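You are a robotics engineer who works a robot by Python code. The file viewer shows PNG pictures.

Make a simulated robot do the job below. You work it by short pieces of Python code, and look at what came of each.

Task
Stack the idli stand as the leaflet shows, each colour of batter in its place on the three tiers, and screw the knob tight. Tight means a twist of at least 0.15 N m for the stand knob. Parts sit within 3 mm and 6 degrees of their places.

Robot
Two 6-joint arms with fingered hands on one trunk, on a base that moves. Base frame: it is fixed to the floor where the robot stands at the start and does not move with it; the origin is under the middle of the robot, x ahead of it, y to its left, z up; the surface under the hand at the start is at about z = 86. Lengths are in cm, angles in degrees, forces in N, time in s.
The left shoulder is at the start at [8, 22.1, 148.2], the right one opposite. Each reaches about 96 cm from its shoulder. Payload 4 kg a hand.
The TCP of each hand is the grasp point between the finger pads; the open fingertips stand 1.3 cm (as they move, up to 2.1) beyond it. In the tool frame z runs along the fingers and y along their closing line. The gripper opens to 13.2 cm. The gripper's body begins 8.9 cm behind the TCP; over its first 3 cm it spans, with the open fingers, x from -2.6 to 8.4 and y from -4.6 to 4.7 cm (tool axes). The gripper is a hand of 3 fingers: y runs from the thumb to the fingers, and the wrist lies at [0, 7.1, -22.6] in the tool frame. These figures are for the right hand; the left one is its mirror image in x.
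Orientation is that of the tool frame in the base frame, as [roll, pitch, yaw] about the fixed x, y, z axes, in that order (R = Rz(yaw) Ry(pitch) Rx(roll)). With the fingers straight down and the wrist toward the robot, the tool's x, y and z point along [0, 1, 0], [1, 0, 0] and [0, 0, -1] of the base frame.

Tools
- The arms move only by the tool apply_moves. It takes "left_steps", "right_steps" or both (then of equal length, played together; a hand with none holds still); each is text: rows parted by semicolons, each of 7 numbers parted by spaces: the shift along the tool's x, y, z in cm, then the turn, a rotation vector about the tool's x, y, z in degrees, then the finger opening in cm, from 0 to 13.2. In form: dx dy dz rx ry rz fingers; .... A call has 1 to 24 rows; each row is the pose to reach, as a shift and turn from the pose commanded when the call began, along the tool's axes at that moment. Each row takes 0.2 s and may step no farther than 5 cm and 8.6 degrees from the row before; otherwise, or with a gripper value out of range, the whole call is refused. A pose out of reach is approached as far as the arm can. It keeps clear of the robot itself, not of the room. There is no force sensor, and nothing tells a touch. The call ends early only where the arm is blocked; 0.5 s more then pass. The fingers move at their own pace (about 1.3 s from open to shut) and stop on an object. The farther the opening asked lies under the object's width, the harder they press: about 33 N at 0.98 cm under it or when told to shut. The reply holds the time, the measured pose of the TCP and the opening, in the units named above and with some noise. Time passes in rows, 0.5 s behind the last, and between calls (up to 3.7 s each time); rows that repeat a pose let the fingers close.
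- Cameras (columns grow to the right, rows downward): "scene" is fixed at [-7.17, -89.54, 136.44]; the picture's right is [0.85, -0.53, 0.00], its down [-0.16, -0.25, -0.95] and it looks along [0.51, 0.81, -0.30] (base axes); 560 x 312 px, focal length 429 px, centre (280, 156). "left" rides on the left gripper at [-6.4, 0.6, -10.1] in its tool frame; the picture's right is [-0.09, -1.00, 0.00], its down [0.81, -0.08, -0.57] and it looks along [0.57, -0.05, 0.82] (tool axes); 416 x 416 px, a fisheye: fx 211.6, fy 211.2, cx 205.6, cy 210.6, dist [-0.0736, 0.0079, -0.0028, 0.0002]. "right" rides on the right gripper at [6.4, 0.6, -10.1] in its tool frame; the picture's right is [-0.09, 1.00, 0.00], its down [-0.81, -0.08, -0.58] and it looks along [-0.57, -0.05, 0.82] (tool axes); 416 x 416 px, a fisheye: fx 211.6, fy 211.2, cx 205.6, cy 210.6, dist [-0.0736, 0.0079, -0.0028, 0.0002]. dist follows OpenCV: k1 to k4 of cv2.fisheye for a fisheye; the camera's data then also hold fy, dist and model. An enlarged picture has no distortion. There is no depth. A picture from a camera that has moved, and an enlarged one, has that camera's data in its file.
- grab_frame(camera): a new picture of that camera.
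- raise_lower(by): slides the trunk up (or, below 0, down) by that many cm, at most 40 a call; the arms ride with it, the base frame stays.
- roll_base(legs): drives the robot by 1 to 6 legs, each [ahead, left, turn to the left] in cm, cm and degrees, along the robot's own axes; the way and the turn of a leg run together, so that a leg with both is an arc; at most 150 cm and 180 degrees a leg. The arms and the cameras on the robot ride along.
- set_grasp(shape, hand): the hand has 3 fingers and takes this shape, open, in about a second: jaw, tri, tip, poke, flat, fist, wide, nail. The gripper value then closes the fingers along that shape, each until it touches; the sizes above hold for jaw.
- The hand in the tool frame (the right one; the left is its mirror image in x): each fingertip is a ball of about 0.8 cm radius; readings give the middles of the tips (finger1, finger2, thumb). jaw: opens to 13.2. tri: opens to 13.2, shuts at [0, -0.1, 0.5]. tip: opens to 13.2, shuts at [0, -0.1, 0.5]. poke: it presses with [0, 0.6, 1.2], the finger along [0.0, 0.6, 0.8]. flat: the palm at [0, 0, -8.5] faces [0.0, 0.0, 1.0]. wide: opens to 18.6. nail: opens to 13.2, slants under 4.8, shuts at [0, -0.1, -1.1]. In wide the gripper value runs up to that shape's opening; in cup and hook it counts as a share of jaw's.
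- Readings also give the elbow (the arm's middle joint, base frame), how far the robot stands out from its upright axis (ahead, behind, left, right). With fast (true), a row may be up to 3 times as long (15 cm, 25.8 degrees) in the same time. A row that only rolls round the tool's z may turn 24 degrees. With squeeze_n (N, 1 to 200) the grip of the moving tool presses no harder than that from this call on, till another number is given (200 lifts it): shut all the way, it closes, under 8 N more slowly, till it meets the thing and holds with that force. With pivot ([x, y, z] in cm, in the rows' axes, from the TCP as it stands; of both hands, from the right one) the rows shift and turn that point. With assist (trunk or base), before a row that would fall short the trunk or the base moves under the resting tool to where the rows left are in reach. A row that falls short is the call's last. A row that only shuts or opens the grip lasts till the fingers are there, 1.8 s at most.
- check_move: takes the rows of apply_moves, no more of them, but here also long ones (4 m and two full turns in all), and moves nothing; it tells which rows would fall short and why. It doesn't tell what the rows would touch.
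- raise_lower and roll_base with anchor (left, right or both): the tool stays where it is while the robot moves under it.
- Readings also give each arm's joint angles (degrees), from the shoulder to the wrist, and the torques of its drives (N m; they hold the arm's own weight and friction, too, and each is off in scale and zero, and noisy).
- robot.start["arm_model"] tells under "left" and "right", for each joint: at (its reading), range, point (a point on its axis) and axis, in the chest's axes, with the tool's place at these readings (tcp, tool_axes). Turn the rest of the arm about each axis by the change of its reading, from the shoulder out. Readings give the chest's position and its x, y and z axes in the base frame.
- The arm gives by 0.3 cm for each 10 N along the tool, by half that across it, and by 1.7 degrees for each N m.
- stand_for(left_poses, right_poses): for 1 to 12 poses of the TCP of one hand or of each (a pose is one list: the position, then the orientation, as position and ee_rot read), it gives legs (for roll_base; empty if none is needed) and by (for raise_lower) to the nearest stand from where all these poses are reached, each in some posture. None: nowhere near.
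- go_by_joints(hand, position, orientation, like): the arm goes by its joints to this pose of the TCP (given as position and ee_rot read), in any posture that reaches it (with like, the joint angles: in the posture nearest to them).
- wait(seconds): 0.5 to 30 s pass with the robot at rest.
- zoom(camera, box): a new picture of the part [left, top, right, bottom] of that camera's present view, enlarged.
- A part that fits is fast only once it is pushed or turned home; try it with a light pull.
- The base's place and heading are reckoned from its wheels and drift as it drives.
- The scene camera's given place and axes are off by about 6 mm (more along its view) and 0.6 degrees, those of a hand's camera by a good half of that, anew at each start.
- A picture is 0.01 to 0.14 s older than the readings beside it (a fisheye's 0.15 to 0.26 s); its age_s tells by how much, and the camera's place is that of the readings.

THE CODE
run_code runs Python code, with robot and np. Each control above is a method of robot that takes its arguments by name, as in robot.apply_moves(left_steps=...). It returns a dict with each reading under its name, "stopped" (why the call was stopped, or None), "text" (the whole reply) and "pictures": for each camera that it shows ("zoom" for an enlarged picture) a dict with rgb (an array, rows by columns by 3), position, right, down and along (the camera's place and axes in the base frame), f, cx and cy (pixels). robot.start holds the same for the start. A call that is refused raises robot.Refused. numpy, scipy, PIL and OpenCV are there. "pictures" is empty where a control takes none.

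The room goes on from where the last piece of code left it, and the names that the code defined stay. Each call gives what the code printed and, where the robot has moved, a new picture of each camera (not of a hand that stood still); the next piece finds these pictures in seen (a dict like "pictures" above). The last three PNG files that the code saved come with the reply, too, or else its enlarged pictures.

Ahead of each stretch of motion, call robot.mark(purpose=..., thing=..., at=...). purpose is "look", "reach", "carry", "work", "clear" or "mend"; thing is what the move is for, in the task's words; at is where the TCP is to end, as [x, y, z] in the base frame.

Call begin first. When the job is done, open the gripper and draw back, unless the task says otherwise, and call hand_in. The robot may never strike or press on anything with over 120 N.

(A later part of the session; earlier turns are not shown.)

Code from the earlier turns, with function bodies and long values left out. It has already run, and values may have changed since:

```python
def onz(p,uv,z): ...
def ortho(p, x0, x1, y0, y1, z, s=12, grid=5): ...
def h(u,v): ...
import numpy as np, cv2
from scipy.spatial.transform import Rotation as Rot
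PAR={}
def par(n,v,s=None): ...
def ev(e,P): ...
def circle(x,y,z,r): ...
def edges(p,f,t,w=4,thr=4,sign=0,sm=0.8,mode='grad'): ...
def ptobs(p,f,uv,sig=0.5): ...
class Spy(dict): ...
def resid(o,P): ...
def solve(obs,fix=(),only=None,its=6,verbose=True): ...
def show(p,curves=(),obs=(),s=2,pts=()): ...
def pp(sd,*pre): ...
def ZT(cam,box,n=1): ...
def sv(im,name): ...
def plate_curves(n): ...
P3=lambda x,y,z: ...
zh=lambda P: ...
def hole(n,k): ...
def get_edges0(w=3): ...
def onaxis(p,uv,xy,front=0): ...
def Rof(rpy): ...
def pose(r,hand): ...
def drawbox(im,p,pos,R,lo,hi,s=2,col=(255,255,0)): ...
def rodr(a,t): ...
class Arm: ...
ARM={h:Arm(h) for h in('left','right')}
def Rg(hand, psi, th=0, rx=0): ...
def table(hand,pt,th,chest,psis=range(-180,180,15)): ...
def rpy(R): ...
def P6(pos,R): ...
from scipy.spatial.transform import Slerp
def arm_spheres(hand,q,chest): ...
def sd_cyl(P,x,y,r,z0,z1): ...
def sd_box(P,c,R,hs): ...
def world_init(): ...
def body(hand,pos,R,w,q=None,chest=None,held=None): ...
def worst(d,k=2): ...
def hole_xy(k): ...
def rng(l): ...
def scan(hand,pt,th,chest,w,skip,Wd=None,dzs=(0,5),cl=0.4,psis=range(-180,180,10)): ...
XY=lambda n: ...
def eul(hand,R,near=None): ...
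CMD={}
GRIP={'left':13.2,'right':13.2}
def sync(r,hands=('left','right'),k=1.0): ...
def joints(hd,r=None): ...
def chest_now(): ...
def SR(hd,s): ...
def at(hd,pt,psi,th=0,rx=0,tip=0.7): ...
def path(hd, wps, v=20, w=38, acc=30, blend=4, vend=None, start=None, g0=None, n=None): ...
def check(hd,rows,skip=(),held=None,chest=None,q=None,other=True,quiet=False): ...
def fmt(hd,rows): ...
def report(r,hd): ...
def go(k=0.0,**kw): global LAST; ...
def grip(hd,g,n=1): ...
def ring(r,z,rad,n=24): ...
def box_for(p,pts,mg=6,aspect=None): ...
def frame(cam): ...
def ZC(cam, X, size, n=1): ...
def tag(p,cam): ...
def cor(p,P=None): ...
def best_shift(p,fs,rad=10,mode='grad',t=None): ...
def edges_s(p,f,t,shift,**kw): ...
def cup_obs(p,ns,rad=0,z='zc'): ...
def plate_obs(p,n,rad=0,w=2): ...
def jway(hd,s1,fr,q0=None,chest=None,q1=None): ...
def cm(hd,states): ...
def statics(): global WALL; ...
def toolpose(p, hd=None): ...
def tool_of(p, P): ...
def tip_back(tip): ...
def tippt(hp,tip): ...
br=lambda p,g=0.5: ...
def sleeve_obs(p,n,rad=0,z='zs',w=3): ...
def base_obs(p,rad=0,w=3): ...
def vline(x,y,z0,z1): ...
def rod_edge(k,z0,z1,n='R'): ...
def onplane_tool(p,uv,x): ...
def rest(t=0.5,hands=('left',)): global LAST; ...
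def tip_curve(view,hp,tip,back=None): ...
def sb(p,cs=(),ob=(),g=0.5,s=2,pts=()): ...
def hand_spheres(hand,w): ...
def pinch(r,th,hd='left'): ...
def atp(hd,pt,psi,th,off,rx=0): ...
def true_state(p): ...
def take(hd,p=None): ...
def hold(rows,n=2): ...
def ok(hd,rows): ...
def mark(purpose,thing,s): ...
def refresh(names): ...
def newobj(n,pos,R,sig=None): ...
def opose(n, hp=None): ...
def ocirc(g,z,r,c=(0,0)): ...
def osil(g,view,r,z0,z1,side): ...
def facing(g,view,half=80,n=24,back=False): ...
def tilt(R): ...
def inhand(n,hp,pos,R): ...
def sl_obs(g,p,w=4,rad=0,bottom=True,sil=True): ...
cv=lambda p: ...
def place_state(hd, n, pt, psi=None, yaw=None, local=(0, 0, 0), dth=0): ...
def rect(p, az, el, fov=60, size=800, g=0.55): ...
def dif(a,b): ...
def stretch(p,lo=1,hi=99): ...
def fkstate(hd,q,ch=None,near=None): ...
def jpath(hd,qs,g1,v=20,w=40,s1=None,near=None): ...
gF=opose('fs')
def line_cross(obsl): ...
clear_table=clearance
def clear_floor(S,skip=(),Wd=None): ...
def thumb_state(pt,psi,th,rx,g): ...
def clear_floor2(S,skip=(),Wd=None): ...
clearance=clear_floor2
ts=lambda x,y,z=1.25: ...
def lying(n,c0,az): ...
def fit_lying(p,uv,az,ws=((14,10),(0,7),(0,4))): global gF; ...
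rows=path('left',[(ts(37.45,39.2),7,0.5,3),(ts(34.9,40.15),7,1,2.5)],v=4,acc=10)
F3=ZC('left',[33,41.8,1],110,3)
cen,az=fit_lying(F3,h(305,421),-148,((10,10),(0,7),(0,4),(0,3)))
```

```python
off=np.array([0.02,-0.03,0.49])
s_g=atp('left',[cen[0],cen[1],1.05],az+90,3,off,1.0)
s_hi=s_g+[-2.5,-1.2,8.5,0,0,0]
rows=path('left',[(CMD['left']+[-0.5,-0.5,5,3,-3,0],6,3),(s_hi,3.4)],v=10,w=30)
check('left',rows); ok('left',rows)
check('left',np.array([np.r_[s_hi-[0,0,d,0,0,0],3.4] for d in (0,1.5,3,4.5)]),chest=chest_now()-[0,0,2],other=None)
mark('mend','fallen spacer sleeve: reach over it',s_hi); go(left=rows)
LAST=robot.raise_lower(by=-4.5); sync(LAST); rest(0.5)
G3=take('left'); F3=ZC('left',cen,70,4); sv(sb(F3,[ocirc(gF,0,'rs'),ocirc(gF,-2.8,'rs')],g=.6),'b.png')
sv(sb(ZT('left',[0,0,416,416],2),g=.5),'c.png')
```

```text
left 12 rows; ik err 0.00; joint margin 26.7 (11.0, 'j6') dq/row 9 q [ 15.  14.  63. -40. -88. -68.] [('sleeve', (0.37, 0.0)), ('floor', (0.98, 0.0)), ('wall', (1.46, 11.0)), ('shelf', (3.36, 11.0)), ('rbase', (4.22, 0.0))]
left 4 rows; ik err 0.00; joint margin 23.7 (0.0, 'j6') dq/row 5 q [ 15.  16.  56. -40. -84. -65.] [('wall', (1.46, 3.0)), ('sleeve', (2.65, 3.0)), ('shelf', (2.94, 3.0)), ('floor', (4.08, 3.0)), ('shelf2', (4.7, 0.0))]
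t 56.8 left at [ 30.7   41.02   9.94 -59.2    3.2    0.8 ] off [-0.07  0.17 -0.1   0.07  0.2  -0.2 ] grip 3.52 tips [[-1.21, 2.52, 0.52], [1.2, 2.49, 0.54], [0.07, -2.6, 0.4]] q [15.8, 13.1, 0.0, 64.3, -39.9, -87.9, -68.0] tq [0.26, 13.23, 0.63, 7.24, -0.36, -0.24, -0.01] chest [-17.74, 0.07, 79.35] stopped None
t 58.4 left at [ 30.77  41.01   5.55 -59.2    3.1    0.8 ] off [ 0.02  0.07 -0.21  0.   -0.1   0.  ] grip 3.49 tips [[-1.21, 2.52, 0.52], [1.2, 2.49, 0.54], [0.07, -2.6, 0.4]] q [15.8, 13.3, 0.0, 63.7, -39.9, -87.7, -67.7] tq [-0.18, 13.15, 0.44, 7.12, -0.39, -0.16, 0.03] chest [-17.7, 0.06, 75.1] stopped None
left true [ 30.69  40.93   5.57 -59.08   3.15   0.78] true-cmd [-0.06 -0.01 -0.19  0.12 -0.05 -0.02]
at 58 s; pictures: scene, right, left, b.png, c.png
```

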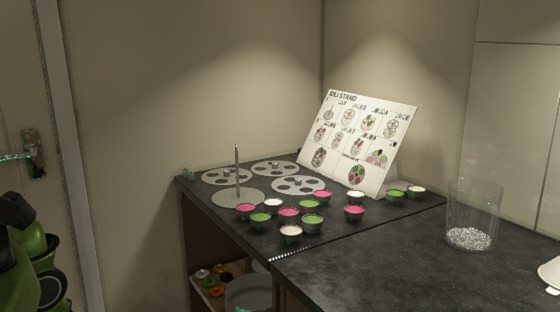

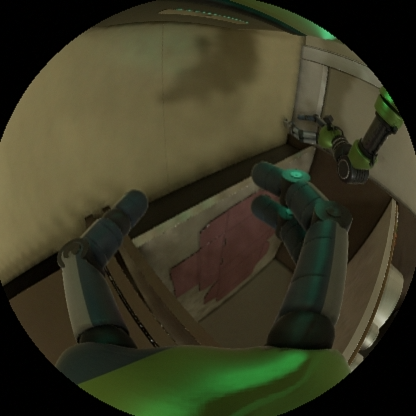

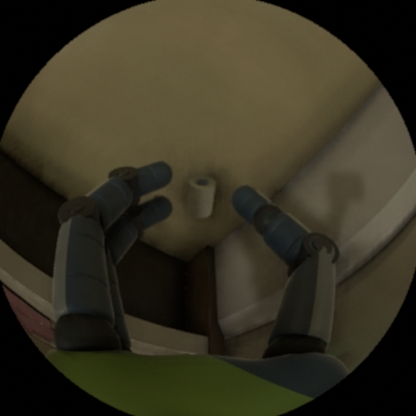

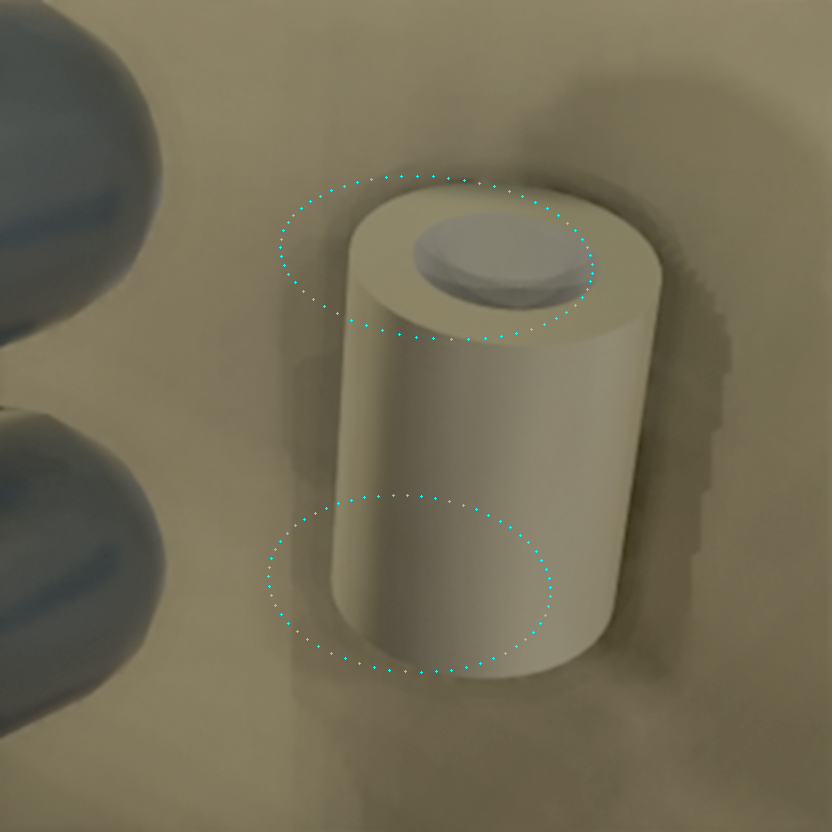

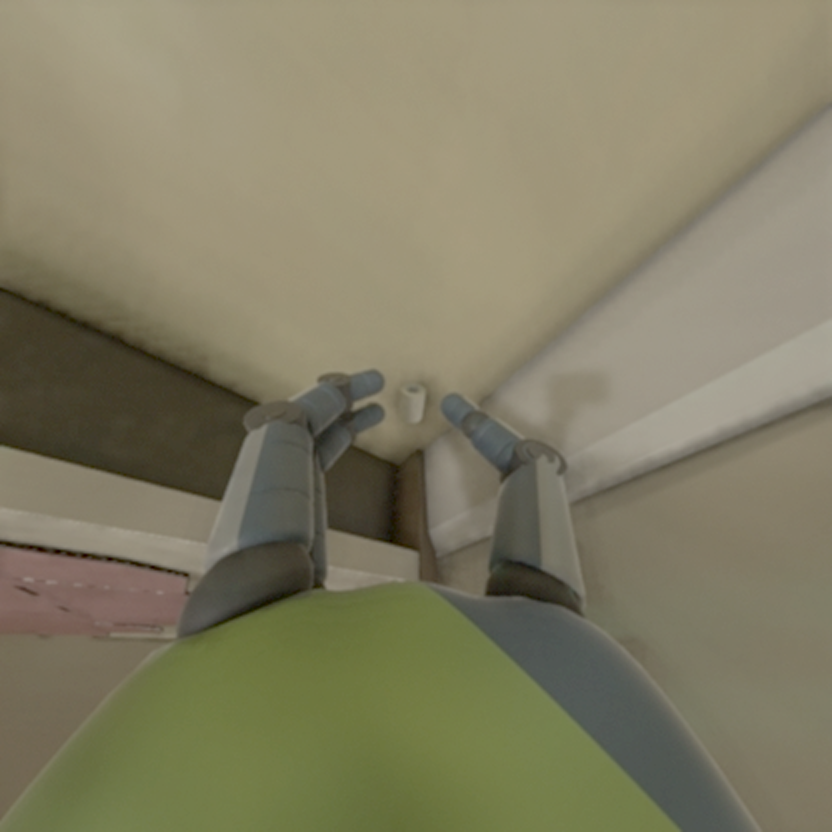

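```python
cen,az=fit_lying(F3,h(505,262),az,((6,8),(0,6),(0,4),(0,3)))
pw=ZT('left',[0,0,416,416],2); print('skirting',onz(cor(pw),np.array([h(830,106),h(500,385)]),0))
s_g=atp('left',[cen[0],cen[1],1.05],az+90,3,np.array([0.02,-0.25,0.49]),1.5)
rows=path('left',[(s_g+[-0.5,-0.3,2.6,0,0,0],3.3,1.2),(s_g,3.1)],v=6,acc=12)
check('left',rows,skip=('sleeve',)); check('left',rows); ok('left',rows)
mark('mend','fallen spacer sleeve: grasp it',s_g); go(left=hold(rows,1)); rest()
G4=frame('left'); print(true_state(G4)-CMD['left']); F3=ZC('left',cen,100,3); sv(sb(F3,[ocirc(gF,0,'rs'),ocirc(gF,-2.8,'rs')],g=.6),'b.png')
```

```text
median |res| px 0.26 n 115
median |res| px 0.27 n 114
median |res| px 0.27 n 112
median |res| px 0.27 n 112
centre [33.06 42.52  1.05] axis az -149.07141022930716
skirting [[ 9.6  48.66  0.  ]
 [27.44 48.15  0.  ]]
left 7 rows; ik err 0.01; joint margin 27.5 (0.0, 'j6') dq/row 5 q [ 16.  24.  40. -42. -78. -60.] [('floor', (0.06, 6.0)), ('wall', (0.1, 6.0)), ('shelf', (1.16, 6.0)), ('kick', (4.38, 6.0)), ('side', (4.93, 6.0))]
left 7 rows; ik err 0.01; joint margin 27.5 (0.0, 'j6') dq/row 5 q [ 16.  24.  40. -42. -78. -60.] [('floor', (0.06, 6.0)), ('wall', (0.1, 6.0)), ('sleeve', (0.15, 6.0)), ('shelf', (1.16, 6.0)), ('kick', (4.38, 6.0))]
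t 60.3 left at [ 33.37  42.25   1.56 -59.1    2.9    1.6 ] off [ 0.21 -0.02  0.03 -0.03 -0.1   0.1 ] grip 3.01 tips [[-1.23, 2.27, 0.52], [1.19, 2.39, 0.45], [-0.02, -2.4, 0.49]] q [16.2, 23.7, 0.0, 40.6, -41.6, -78.2, -59.8] tq [0.45, 14.88, 0.56, 5.8, -0.36, 0.03, 0.17] chest [-17.7, 0.05, 75.11] stopped None
t 60.8 left at [ 33.36  42.26   1.52 -59.2    2.9    1.5 ] off [ 0.2  -0.01 -0.01 -0.13 -0.1   0.  ] grip 3.1 tips [[-1.23, 2.27, 0.52], [1.19, 2.39, 0.45], [-0.02, -2.4, 0.49]] q [16.2, 23.7, 0.0, 40.5, -41.6, -78.1, -59.8] tq [0.15, 14.45, 0.61, 6.18, -0.39, -0.09, 0.14] chest [-17.7, 0.06, 75.1] stopped None
[-0.02 -0.04 -0.14 -0.14 -0.07 -0.09]
at 61 s; pictures: scene, left, a.png, b.png
```

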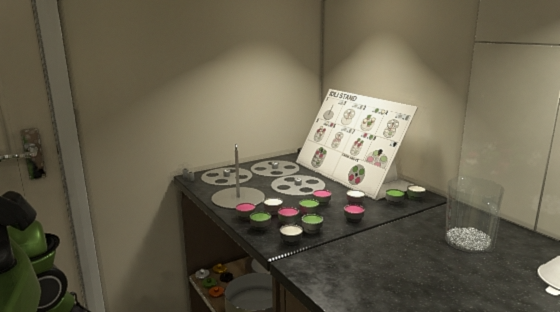

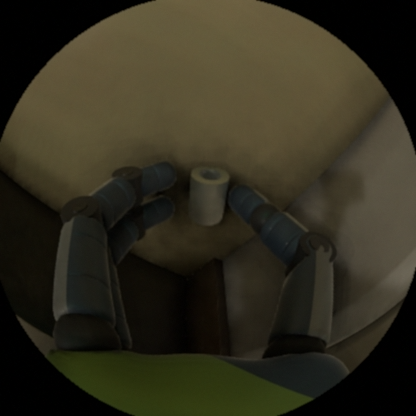

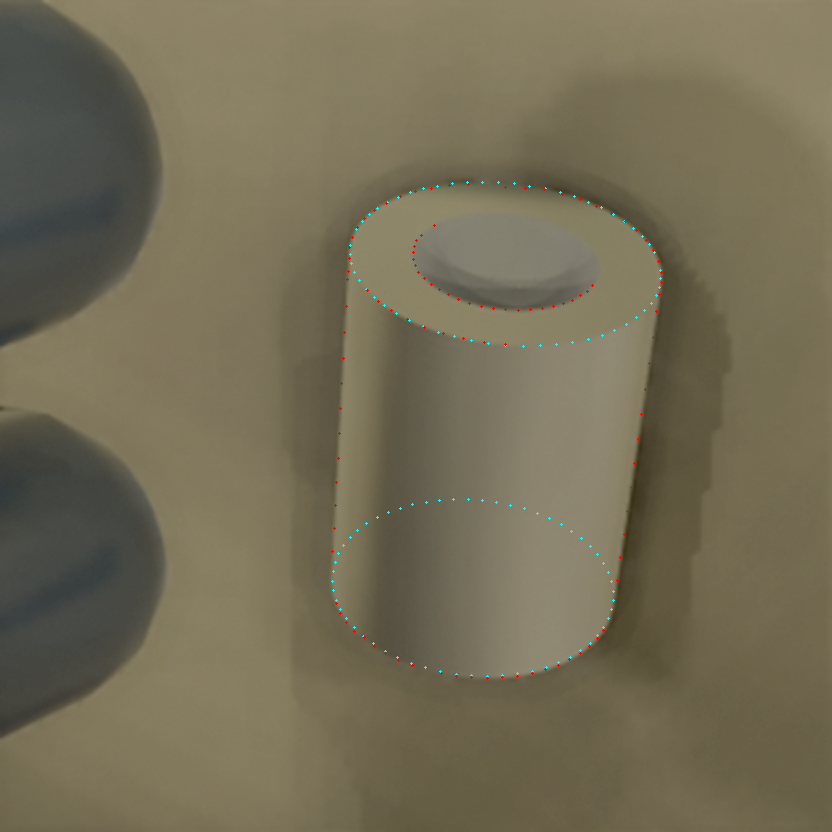

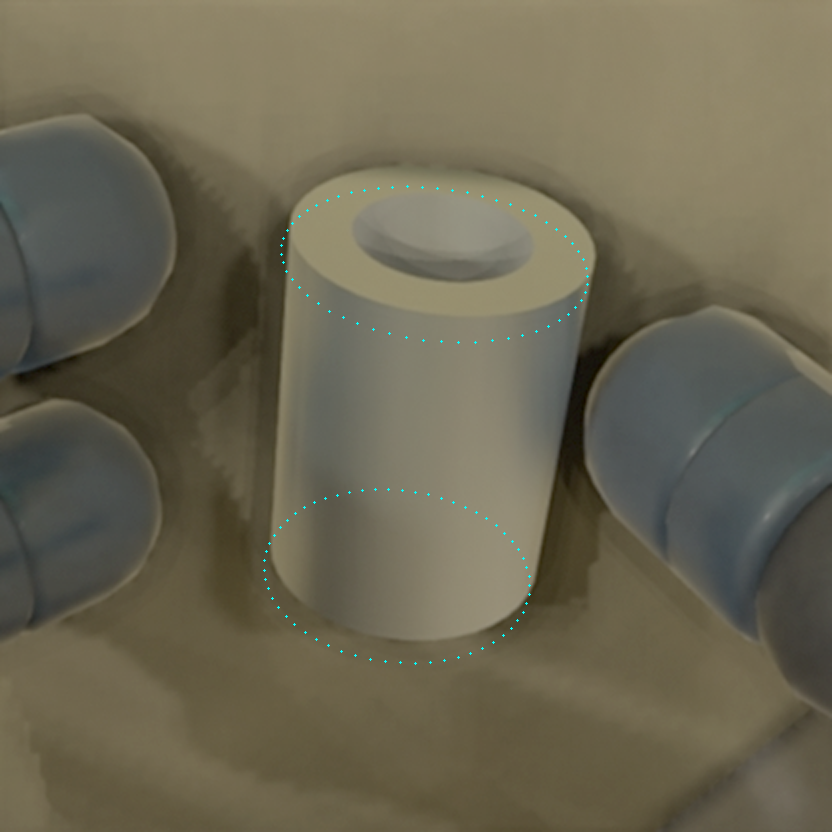

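```python
cen,az=fit_lying(F3,h(443,238),az,((6,8),(0,6),(0,4),(0,3)))
pos,R=tool_of(G4,PAR); loc=R.T@(cen-pos); print('sleeve in tool',loc)
d=R@np.array([loc[0],-0.1,0]); d[2]=0
s1=CMD['left']+np.r_[d,0,0,0]
rows=np.array([np.r_[(CMD['left']+s1)/2,2.8],np.r_[s1,2.5],np.r_[s1,1.9],np.r_[s1,1.45],np.r_[s1,1.45]])
go(left=rows,squeeze_n=6); rest()
G5=frame('left'); F3=ZC('left',cen,100,3); sv(sb(F3,g=.6),'b.png')
```

```text
median |res| px 0.28 n 126
median |res| px 0.24 n 125
median |res| px 0.24 n 123
median |res| px 0.23 n 123
centre [32.94 42.49  0.91] axis az -149.13601666115537
sleeve in tool [-0.06 -0.32  0.48]
t 62.2 left at [ 33.12  42.27   1.4  -59.1    3.     1.7 ] off [ 0.06 -0.05 -0.13 -0.03 -0.    0.2 ] grip 2.36 tips [[-1.25, 1.8, 0.41], [1.21, 1.73, 0.36], [-0.06, -1.61, 0.23]] q [16.3, 23.5, 0.0, 40.8, -41.7, -78.2, -59.8] tq [-0.12, 15.32, 0.45, 6.34, -0.38, -0.24, 0.06] chest [-17.68, 0.07, 75.1] stopped None
t 62.7 left at [ 33.12  42.27   1.4  -59.1    3.     1.7 ] off [ 0.06 -0.05 -0.13 -0.03 -0.    0.2 ] grip 2.2 tips [[-1.25, 1.8, 0.41], [1.21, 1.73, 0.36], [-0.03, -1.54, 0.29]] q [16.3, 23.5, 0.0, 40.8, -41.7, -78.2, -59.8] tq [-0.01, 15.53, 0.43, 6.61, -0.38, -0.25, 0.04] chest [-17.69, 0.07, 75.1] stopped None
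at 63 s; pictures: scene, left, a.png, b.png
```

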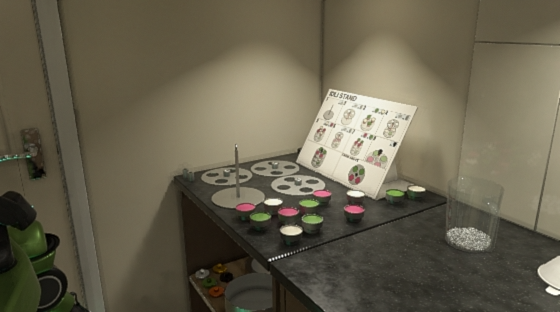

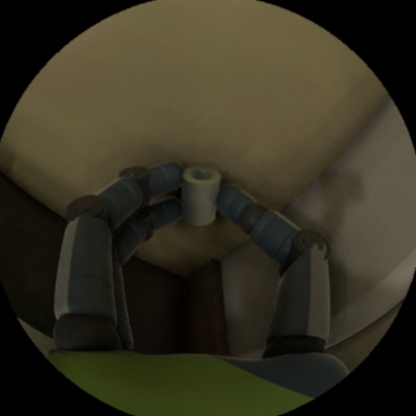

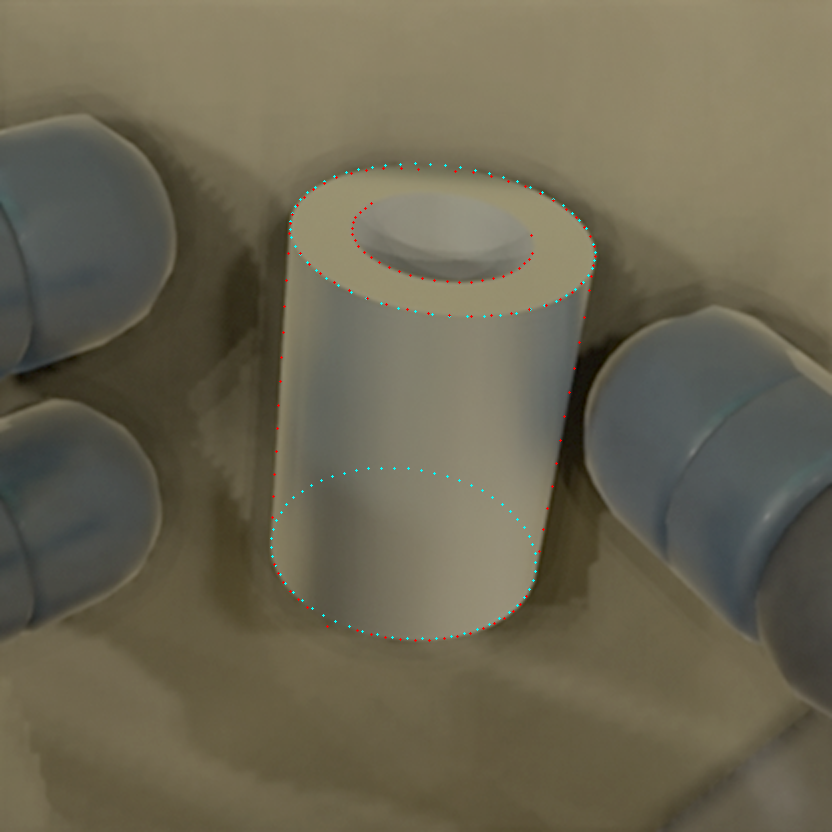

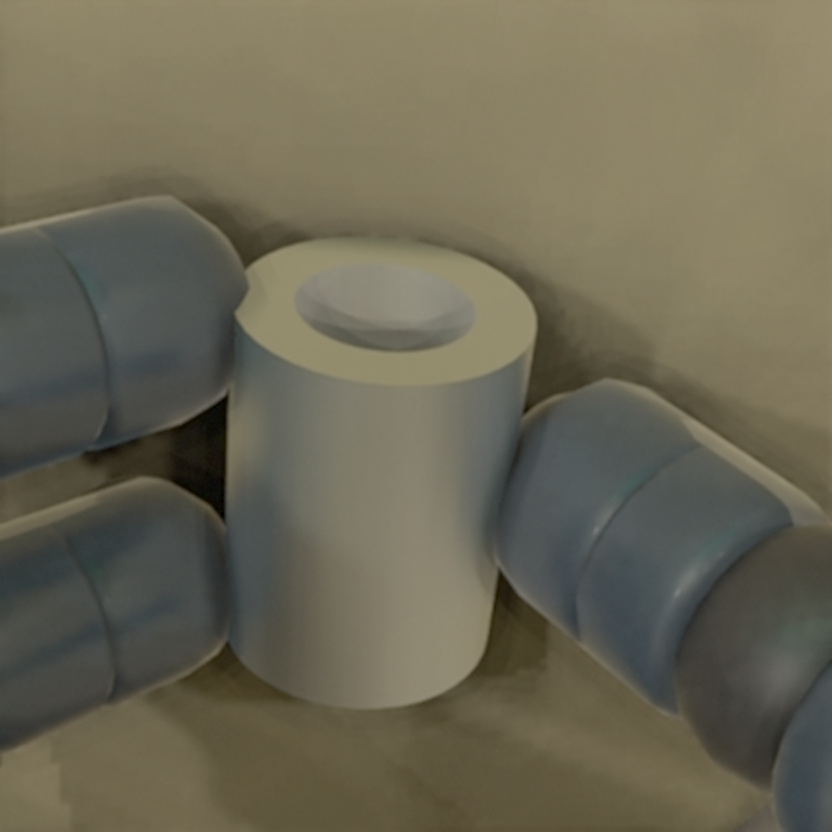

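```python
cen,az=fit_lying(F3,h(385,308),az,((6,8),(0,6),(0,4),(0,3)))
o_,R_=gF(PAR); gS=inhand('hs',G5,o_,R_)
def fit_hand_sleeve(p,hp,ws=((0,6),(0,4),(0,3))):
    g=opose('hs',hp)
    for rad,w in ws:
        o=sl_obs(g,p,w,rad); sd=solve(o,only=['hs'],fix=['hsw'],verbose=False)
    oo,RR=opose('hs')(PAR); print('in tool: centre',oo-1.4*RR[:,2],'axis',RR[:,2]); return g,o
gS,o=fit_hand_sleeve(F3,G5)
sv(sb(F3,[ocirc(gS,0,'rs'),ocirc(gS,-2.8,'rs')]+[tip_curve(F3,G5,t) for t in LAST['left_fingertips']],o,g=.6),'a.png')
sv(sb(ZC('right',cen+[0,0,2],45,4),g=.5),'b.png')
```

```text
median |res| px 0.56 n 126
median |res| px 0.35 n 126
median |res| px 0.28 n 122
median |res| px 0.27 n 121
centre [33.34 42.36  1.09] axis az -148.67996467439335
in tool: centre [-0.01  0.13  0.47] axis [-1.    0.01 -0.05]
at 63 s; pictures: a.png, b.png
```

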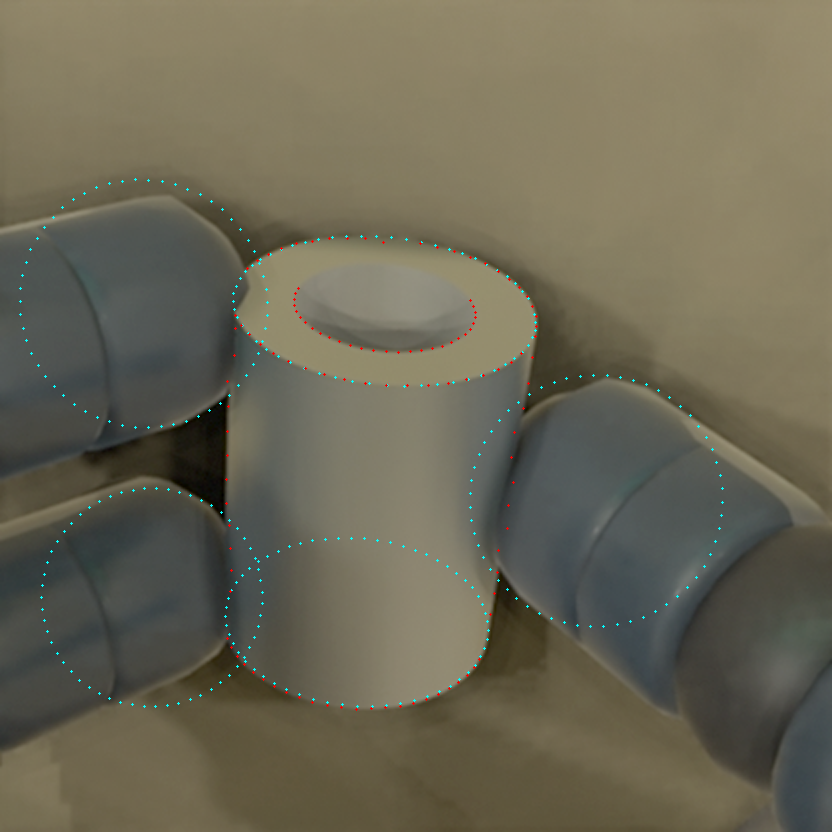

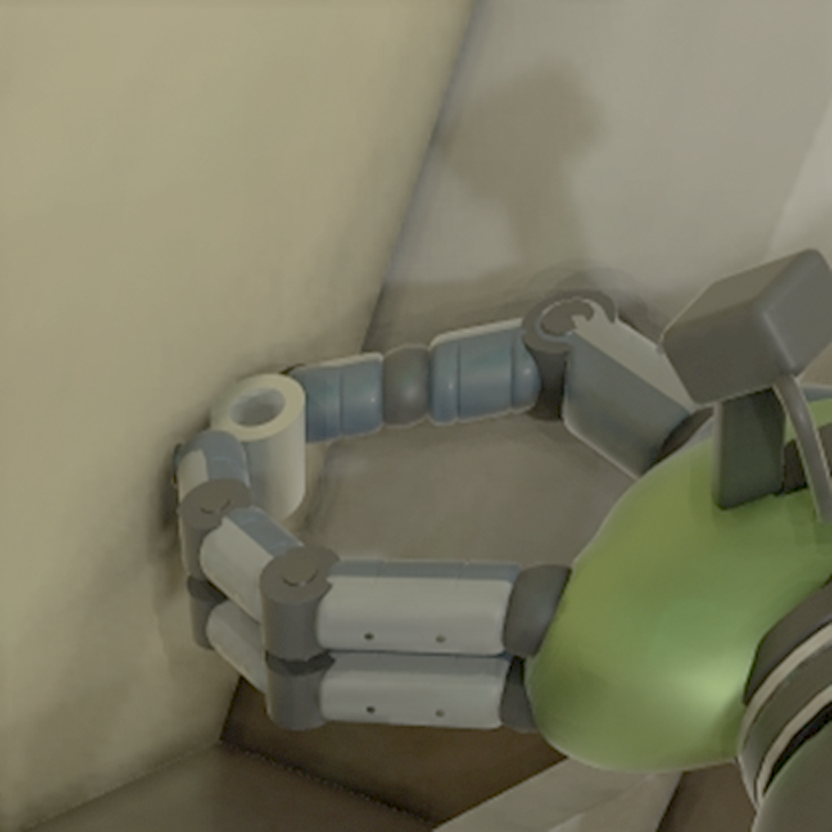

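```python
take('left',G5); s0=CMD['left'].copy()
rows=path('left',[(s0+[-0.4,-0.5,1.5,0,0,0],1.45,1,3),(s0+[-4,-4,4,0,3,0],1.45,1,6)],v=6,acc=10)
check('left',rows,skip=('sleeve',)); ok('left',rows)
mark('mend','fallen spacer sleeve: lift it',rows[-1]); go(left=rows); rest(1.0)
G6=take('left'); p=ZC('left',CMD['left'][:3],100,3); gS,o=fit_hand_sleeve(p,G6,((10,8),(0,5),(0,3)))
sv(sb(p,[ocirc(gS,0,'rs'),ocirc(gS,-2.8,'rs')],o,g=.6),'a.png')
```

```text
left true [ 33.25  42.45   1.59 -59.1    2.99   1.49] true-cmd [ 0.19  0.13  0.05 -0.03 -0.01 -0.01]
left 9 rows; ik err 0.01; joint margin 25.4 (8.0, 'j6') dq/row 5 q [ 12.   8.  70. -41. -90. -64.] [('wall', (0.1, 0.0)), ('floor', (0.4, 0.0)), ('shelf', (1.16, 0.0)), ('kick', (4.45, 0.0)), ('side', (4.86, 0.0))]
t 65.0 left at [ 29.16  38.4    5.32 -59.2    6.     1.6 ] off [-0.09 -0.05 -0.27 -0.1   0.01  0.11] grip 2.09 tips [[-1.24, 1.75, 0.49], [1.2, 1.8, 0.47], [-0.03, -1.54, 0.29]] q [12.2, 7.9, 0.0, 70.4, -40.8, -89.3, -64.0] tq [-0.56, 11.72, 0.36, 7.24, -0.4, -0.23, -0.01] chest [-17.71, 0.06, 75.1] stopped None
t 66.0 left at [ 29.17  38.39   5.31 -59.2    5.9    1.6 ] off [-0.08 -0.06 -0.28 -0.1  -0.09  0.11] grip 2.09 tips [[-1.24, 1.75, 0.49], [1.2, 1.8, 0.47], [-0.03, -1.54, 0.29]] q [12.1, 8.0, 0.0, 70.3, -40.8, -89.3, -64.1] tq [-0.07, 11.31, 0.53, 7.58, -0.45, -0.18, 0.07] chest [-17.71, 0.06, 75.1] stopped None
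left true [ 29.2   38.34   5.39 -59.22   6.02   1.42] true-cmd [-0.05 -0.1  -0.19 -0.12  0.03 -0.08]
in tool: centre [0.03 0.13 0.6 ] axis [-1.    0.01 -0.05]
at 66 s; pictures: scene, left, a.png
```

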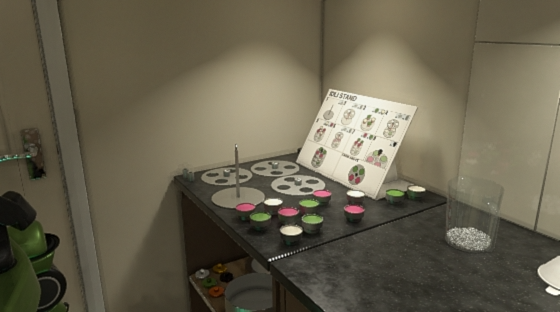

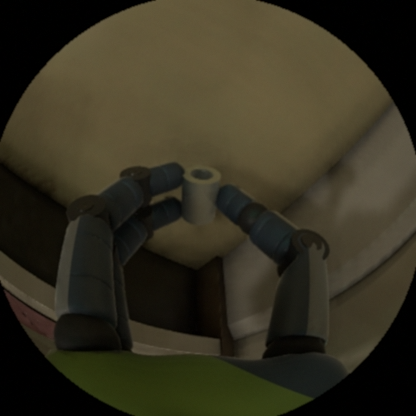

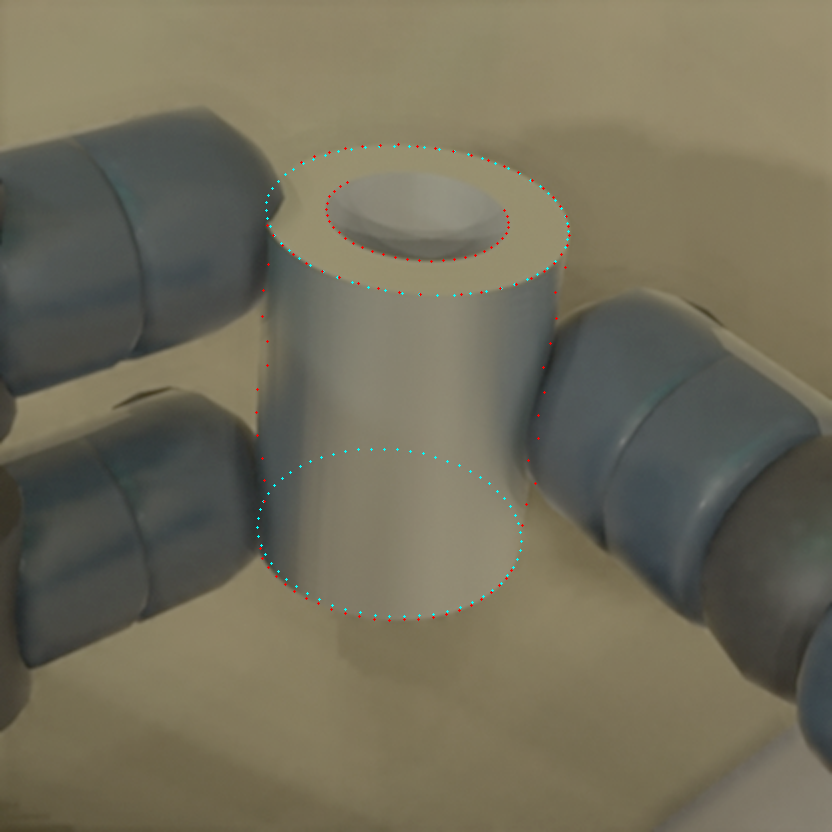

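```python
def Rh(az,pitch=0):
    # level hand, camera on top, pointing along az
    z=np.array([np.cos(np.radians(az)),np.sin(np.radians(az)),0]); x=np.array([0,0,-1.]); return np.array([x,np.cross(z,x),z]).T
def allik(hd,pos,R,ch):
    out=[]
    for q5 in (-120,-40,40,120):
        for q6 in (-60,60):
            for q7 in (-120,0,120):
                q,e=ARM[hd].ik(pos,R,[0,20,70,q5,q6,q7],ch,clip=False); q=(q+180)%360-180
                if e<0.05 and ARM[hd].margin(q).min()>0 and not any(np.abs(q-b).max()<3 for b in out): out.append(q)
    return out
for bx in (4.3,-5,-17.7):
  for cz in (155,145):
    for az in (0,20):
        print(bx,cz,az,[[q.round(0).astype(int).tolist() for q in allik('left',np.array([45.4,18.6,z]),Rh(az),np.array([bx+.17,0,cz-.3])) if q[4]<0] for z in (106,97,90)])
```

```text
4.3 155 0 [[[19, -36, 104, 103, -61, -25]], [[19, -28, 83, 109, -65, -40]], [[19, -19, 61, 114, -70, -53]]]
4.3 155 20 [[], [], []]
4.3 145 0 [[[18, -42, 124, 94, -59, -8]], [[19, -37, 106, 102, -61, -23]], [[19, -31, 90, 107, -63, -35]]]
4.3 145 20 [[[-25, -43, 124, -148, -9, -122]], [], []]
-5 155 0 [[[10, -24, 98, 103, -52, -20]], [[10, -17, 76, 113, -57, -38]], [[10, -7, 51, 121, -63, -53]]]
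-5 155 20 [[[-13, -25, 99, 157, -17, -68]], [], []]
-5 145 0 [[[10, -27, 117, 90, -50, 0]], [[10, -24, 100, 101, -52, -18]], [[10, -19, 84, 110, -55, -32]]]
-5 145 20 [[[-13, -29, 118, 92, -7, -2]], [[-13, -25, 101, 155, -16, -66]], []]
-17.7 155 0 [[[6, -5, 83, 102, -48, -17]], [[6, 2, 57, 116, -53, -39]], []]
-17.7 155 20 [[[-8, -7, 84, 136, -17, -47]], [[-8, 1, 59, 157, -32, -70]], []]
-17.7 145 0 [[[6, -8, 102, 86, -46, 6]], [[6, -6, 85, 100, -47, -15]], [[6, -1, 67, 111, -51, -31]]]
-17.7 145 20 [[[-8, -9, 104, 70, -13, 21]], [[-8, -7, 86, 131, -16, -42]], [[-8, -2, 69, 152, -26, -65]]]
at 66 s; pictures: none, as the robot has not moved
```

```python
def eul(hand,R,near=None):
    D=np.array([[0,1,0],[1,0,0],[0,0,-1.]]).T; M=D.T@R
    import warnings
    with warnings.catch_warnings():
        warnings.simplefilter('ignore'); a=Rot.from_matrix(M).as_euler('ZYX',degrees=True)
    psi=-a[0]; th=a[1]*(-1 if hand=='right' else 1)
    if near is not None: psi+=360*round((near-psi)/360)
    return np.array([psi,th,a[2]])
# poses as (position, R) for the level hand, where my angles are singular
CP={}
def rowsPR(hd,poses,grips,start):
    p0,R0=start
    return '; '.join(' '.join('%.3f'%x for x in np.r_[R0.T@(p-p0),Rot.from_matrix(R0.T@R).as_rotvec(degrees=True),g]) for (p,R),g in zip(poses,grips))
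def timed(poses,v=15,w=35,acc=25):
    ds=np.array([max(np.linalg.norm(a[0]-b[0]),np.linalg.norm(cv2.Rodrigues(a[1].T@b[1])[0])*57.3*v/w,1e-6) for a,b in zip(poses[:-1],poses[1:])])
    V=np.full(len(poses),float(v)); V[0]=V[-1]=.3
    for i in range(len(ds)): V[i+1]=min(V[i+1],np.sqrt(V[i]**2+2*acc*ds[i]))
    for i in range(len(ds))[::-1]: V[i]=min(V[i],np.sqrt(V[i+1]**2+2*acc*ds[i]))
    Tt=np.r_[0,np.cumsum(ds/(.5*(V[1:]+V[:-1])))]; N=int(np.ceil(Tt[-1]/.2)); tt=np.minimum(np.arange(1,N+1)/N*Tt[-1],Tt[-1])
    Rs=Slerp(Tt,Rot.from_matrix([a[1] for a in poses]))(tt).as_matrix(); Ps=np.array([a[0] for a in poses])
    return [(np.array([np.interp(t,Tt,Ps[:,k]) for k in range(3)]),R) for t,R in zip(tt,Rs)]
def jposes(hd,qs,start,end=None):
    from math import comb
    Q=np.array([joints(hd)]+list(qs),float); ch=chest_now(); t=np.linspace(0,1,150); n=len(Q)-1
    B=sum(comb(n,k)*(t**k*(1-t)**(n-k))[:,None]*Q[k] for k in range(n+1)); F=[ARM[hd].fk(q,ch)[:2] for q in B]
    d0=(start[0]-F[0][0],cv2.Rodrigues(start[1]@F[0][1].T)[0].ravel()); d1=d0 if end is None else (end[0]-F[-1][0],cv2.Rodrigues(end[1]@F[-1][1].T)[0].ravel())
    return [(p+d0[0]+(d1[0]-d0[0])*u,cv2.Rodrigues(d0[1]+(d1[1]-d0[1])*u)[0]@R) for (p,R),u in zip(F,t)]
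def lin(a,b,n=40):
    rv=cv2.Rodrigues(b[1]@a[1].T)[0].ravel(); return [(a[0]+(b[0]-a[0])*u,cv2.Rodrigues(rv*u)[0]@a[1]) for u in np.linspace(0,1,n)]
def checkPR(hd,poses,g,skip=(),ch=None):
    q=joints(hd); ch=chest_now() if ch is None else ch; wc={}; wm=1e9; dq=0
    for i,(p,R) in enumerate(poses):
        q1,e=ARM[hd].ik(p,R,q,ch,clip=False); dq=max(dq,np.abs(q1-q).max()); q=q1; wm=min(wm,ARM[hd].margin(q).min())
        for k,v in clearance(body(hd,p,R,g,q,ch),skip).items():
            if k not in wc or v<wc[k][0]: wc[k]=(round(float(v),2),i)
    print(len(poses),'rows, margin %.0f dq %.0f'%(wm,dq),q.round(0),sorted(wc.items(),key=lambda a:a[1][0])[:5])
def goPR(hd,poses,grips,**kw):
    global LAST
    grips=list(np.broadcast_to(grips,len(poses)))
    for i in range(0,len(poses),24):
        txt=rowsPR(hd,poses[i:i+24],grips[i:i+24],CP[hd]); t=robot.check_move(**{hd+'_steps':txt})['text']
        if not t.startswith('every'): print(t); raise RuntimeError('not in reach')
        r=robot.apply_moves(**{hd+'_steps':txt},**kw); LAST=r; CP[hd]=poses[i:i+24][-1]; GRIP[hd]=float(grips[i:i+24][-1])
        p,R=pose(r,hd); print('t',r['t'],'at',p,'off',p-CP[hd][0],np.degrees(cv2.Rodrigues(R@CP[hd][1].T)[0].ravel()),'grip',r[hd+'_grip_width'],r[hd+'_fingertips'],'q',r[hd+'_joint angles'],'tq',r[hd+'_joint torques'],r['stopped'])
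        if r['stopped']: raise RuntimeError(r['text'])
CP['left']=(CMD['left'][:3].copy(),SR('left',CMD['left']))
oo,RR=opose('hs')(PAR); ax=RR[:,2]
def upright(R,ax):
    v=R@ax; k=np.cross(v,[0,0,1.]); return cv2.Rodrigues(k/np.linalg.norm(k)*np.arcsin(np.linalg.norm(k)))[0]@R
Rend=upright(Rh(0),ax); end=(np.array([31.0,17.5,37.0]),Rend)
qe=[q for q in allik('left',*end,chest_now()) if q[4]<0][0]; print(qe)
ps=timed(jposes('left',[[8,-22,112,-20,-75,-50],qe],CP['left'],end),v=15,w=38)
checkPR('left',ps,2,skip=('sleeve',)); print(np.array([p for p,R in ps])[::2])
print(robot.check_move(left_steps=rowsPR('left',ps[:24],[1.45]*24,CP['left']))['text'])
```

```text
[  7.57 -30.42 122.75  84.2  -47.87   7.56]
27 rows, margin 24 dq 5 [  8. -30. 123.  84. -48.   8.] [('rbase', (3.14, 4)), ('floor', (3.87, 0)), ('wall', (4.57, 0)), ('shelf', (4.94, 0)), ('shelf2', (6.21, 26))]
[[29.11 37.94  5.37]
 [28.8  34.95  5.62]
 [29.   30.55  7.1 ]
 [29.56 26.54  9.55]
 [30.19 23.11 12.68]
 [30.75 20.36 16.23]
 [31.17 18.35 19.93]
 [31.44 17.04 23.59]
 [31.55 16.36 27.01]
 [31.55 16.18 30.07]
 [31.44 16.38 32.71]
 [31.27 16.82 34.88]
 [31.08 17.31 36.48]
 [31.   17.5  37.  ]]
every row is in reach
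left fingertips at the last pose, as now bent (base frame): [[31.8, 18.5, 37.3], [31.7, 18.9, 34.9], [31.4, 15.4, 35.4]]
at 66 s; pictures: scene
```

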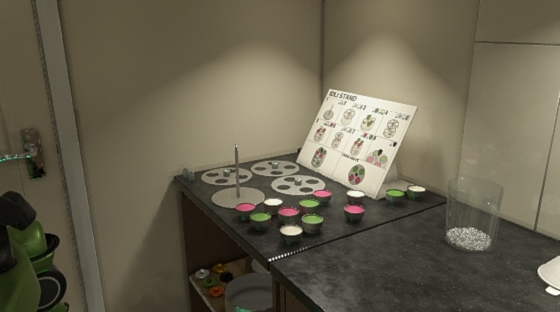

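```python
end=(np.array([30.3,17.5,37.0]),Rend); qe=[q for q in allik('left',*end,chest_now()) if q[4]<0][0]
ps=timed(jposes('left',[[8,-22,112,-5,-75,-40],qe],CP['left'],end),v=16,w=42,acc=45)
checkPR('left',ps,2,skip=('sleeve',))
robot.mark(purpose='mend',thing='fallen spacer sleeve: turn it upright and bring it up',at=[30.3,17.5,107])
goPR('left',ps,1.45); rest(0.5,())
G7=frame('left'); p=ZC('left',CP['left'][0],100,3); gS,o=fit_hand_sleeve(p,G7,((10,8),(0,5),(0,3)))
sv(sb(p,[ocirc(gS,0,'rs'),ocirc(gS,-2.8,'rs')],o,g=.6),'a.png'); print(LAST['stands out'],LAST['left_grip_width'])
```

```text
23 rows, margin 24 dq 6 [  8. -32. 123.  85. -48.   7.] [('rbase', (3.12, 3)), ('floor', (3.62, 1)), ('wall', (4.88, 0)), ('shelf', (4.9, 0)), ('shelf2', (6.81, 22))]
t 71.3 at [30.32 17.42 36.86] off [ 0.02 -0.08 -0.14] [0.31 0.14 0.09] grip 2.09 [[-1.24, 1.75, 0.49], [1.2, 1.8, 0.47], [-0.03, -1.54, 0.29]] q [7.9, -32.0, 0.0, 123.4, 84.9, -47.6, 6.1] tq [0.25, -0.67, 0.51, 9.43, 0.91, -0.02, -0.23] None
in tool: centre [-0.02  0.13  0.56] axis [-1.    0.   -0.06]
[49.8, 29.0, 30.3, 29.3] 2.09
at 72 s; pictures: scene, left, a.png
```

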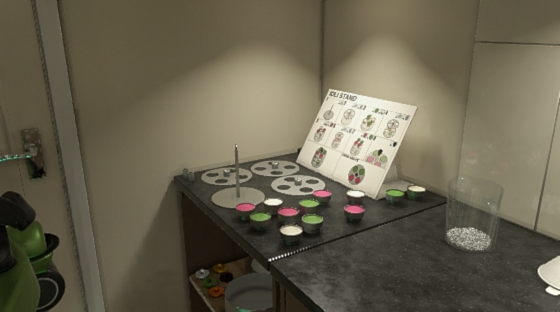

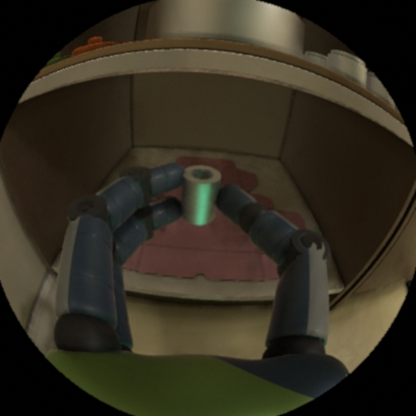

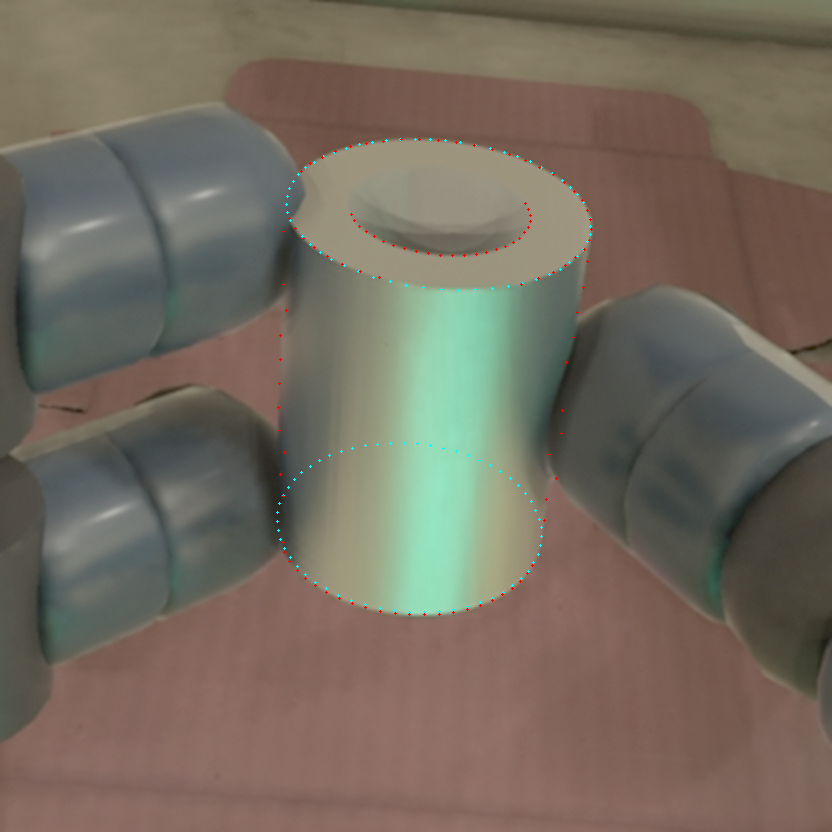

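```python
z0=LAST['left_position'][2]
LAST=robot.raise_lower(by=40); LAST=robot.raise_lower(by=30); rest(0.5,())
print(LAST['left_position'],LAST['left_grip_width'],LAST['right_position'],LAST['chest position'])
clearance=clear_table
H1=frame('left'); sv(sb(H1,g=.6,s=2),'a.png')
hb=ZT('left',[120,215,290,385],2); sv(sb(hb,[circle('Rx','Ry','zb','Rb')]+plate_curves('A'),g=.6),'b.png')
hs_=ZC('scene',[38,18,105],130,2); gS=opose('hs',H1); sv(sb(hs_,[ocirc(gS,0,'rs'),ocirc(gS,-2.8,'rs')],g=.6),'c.png')
```

```text
[30.49, 17.32, 106.89] 2.06 [21.15, -13.28, 94.36] [-17.79, 0.17, 144.77]
at 82 s; pictures: scene, right, left, a.png, b.png, c.png
```

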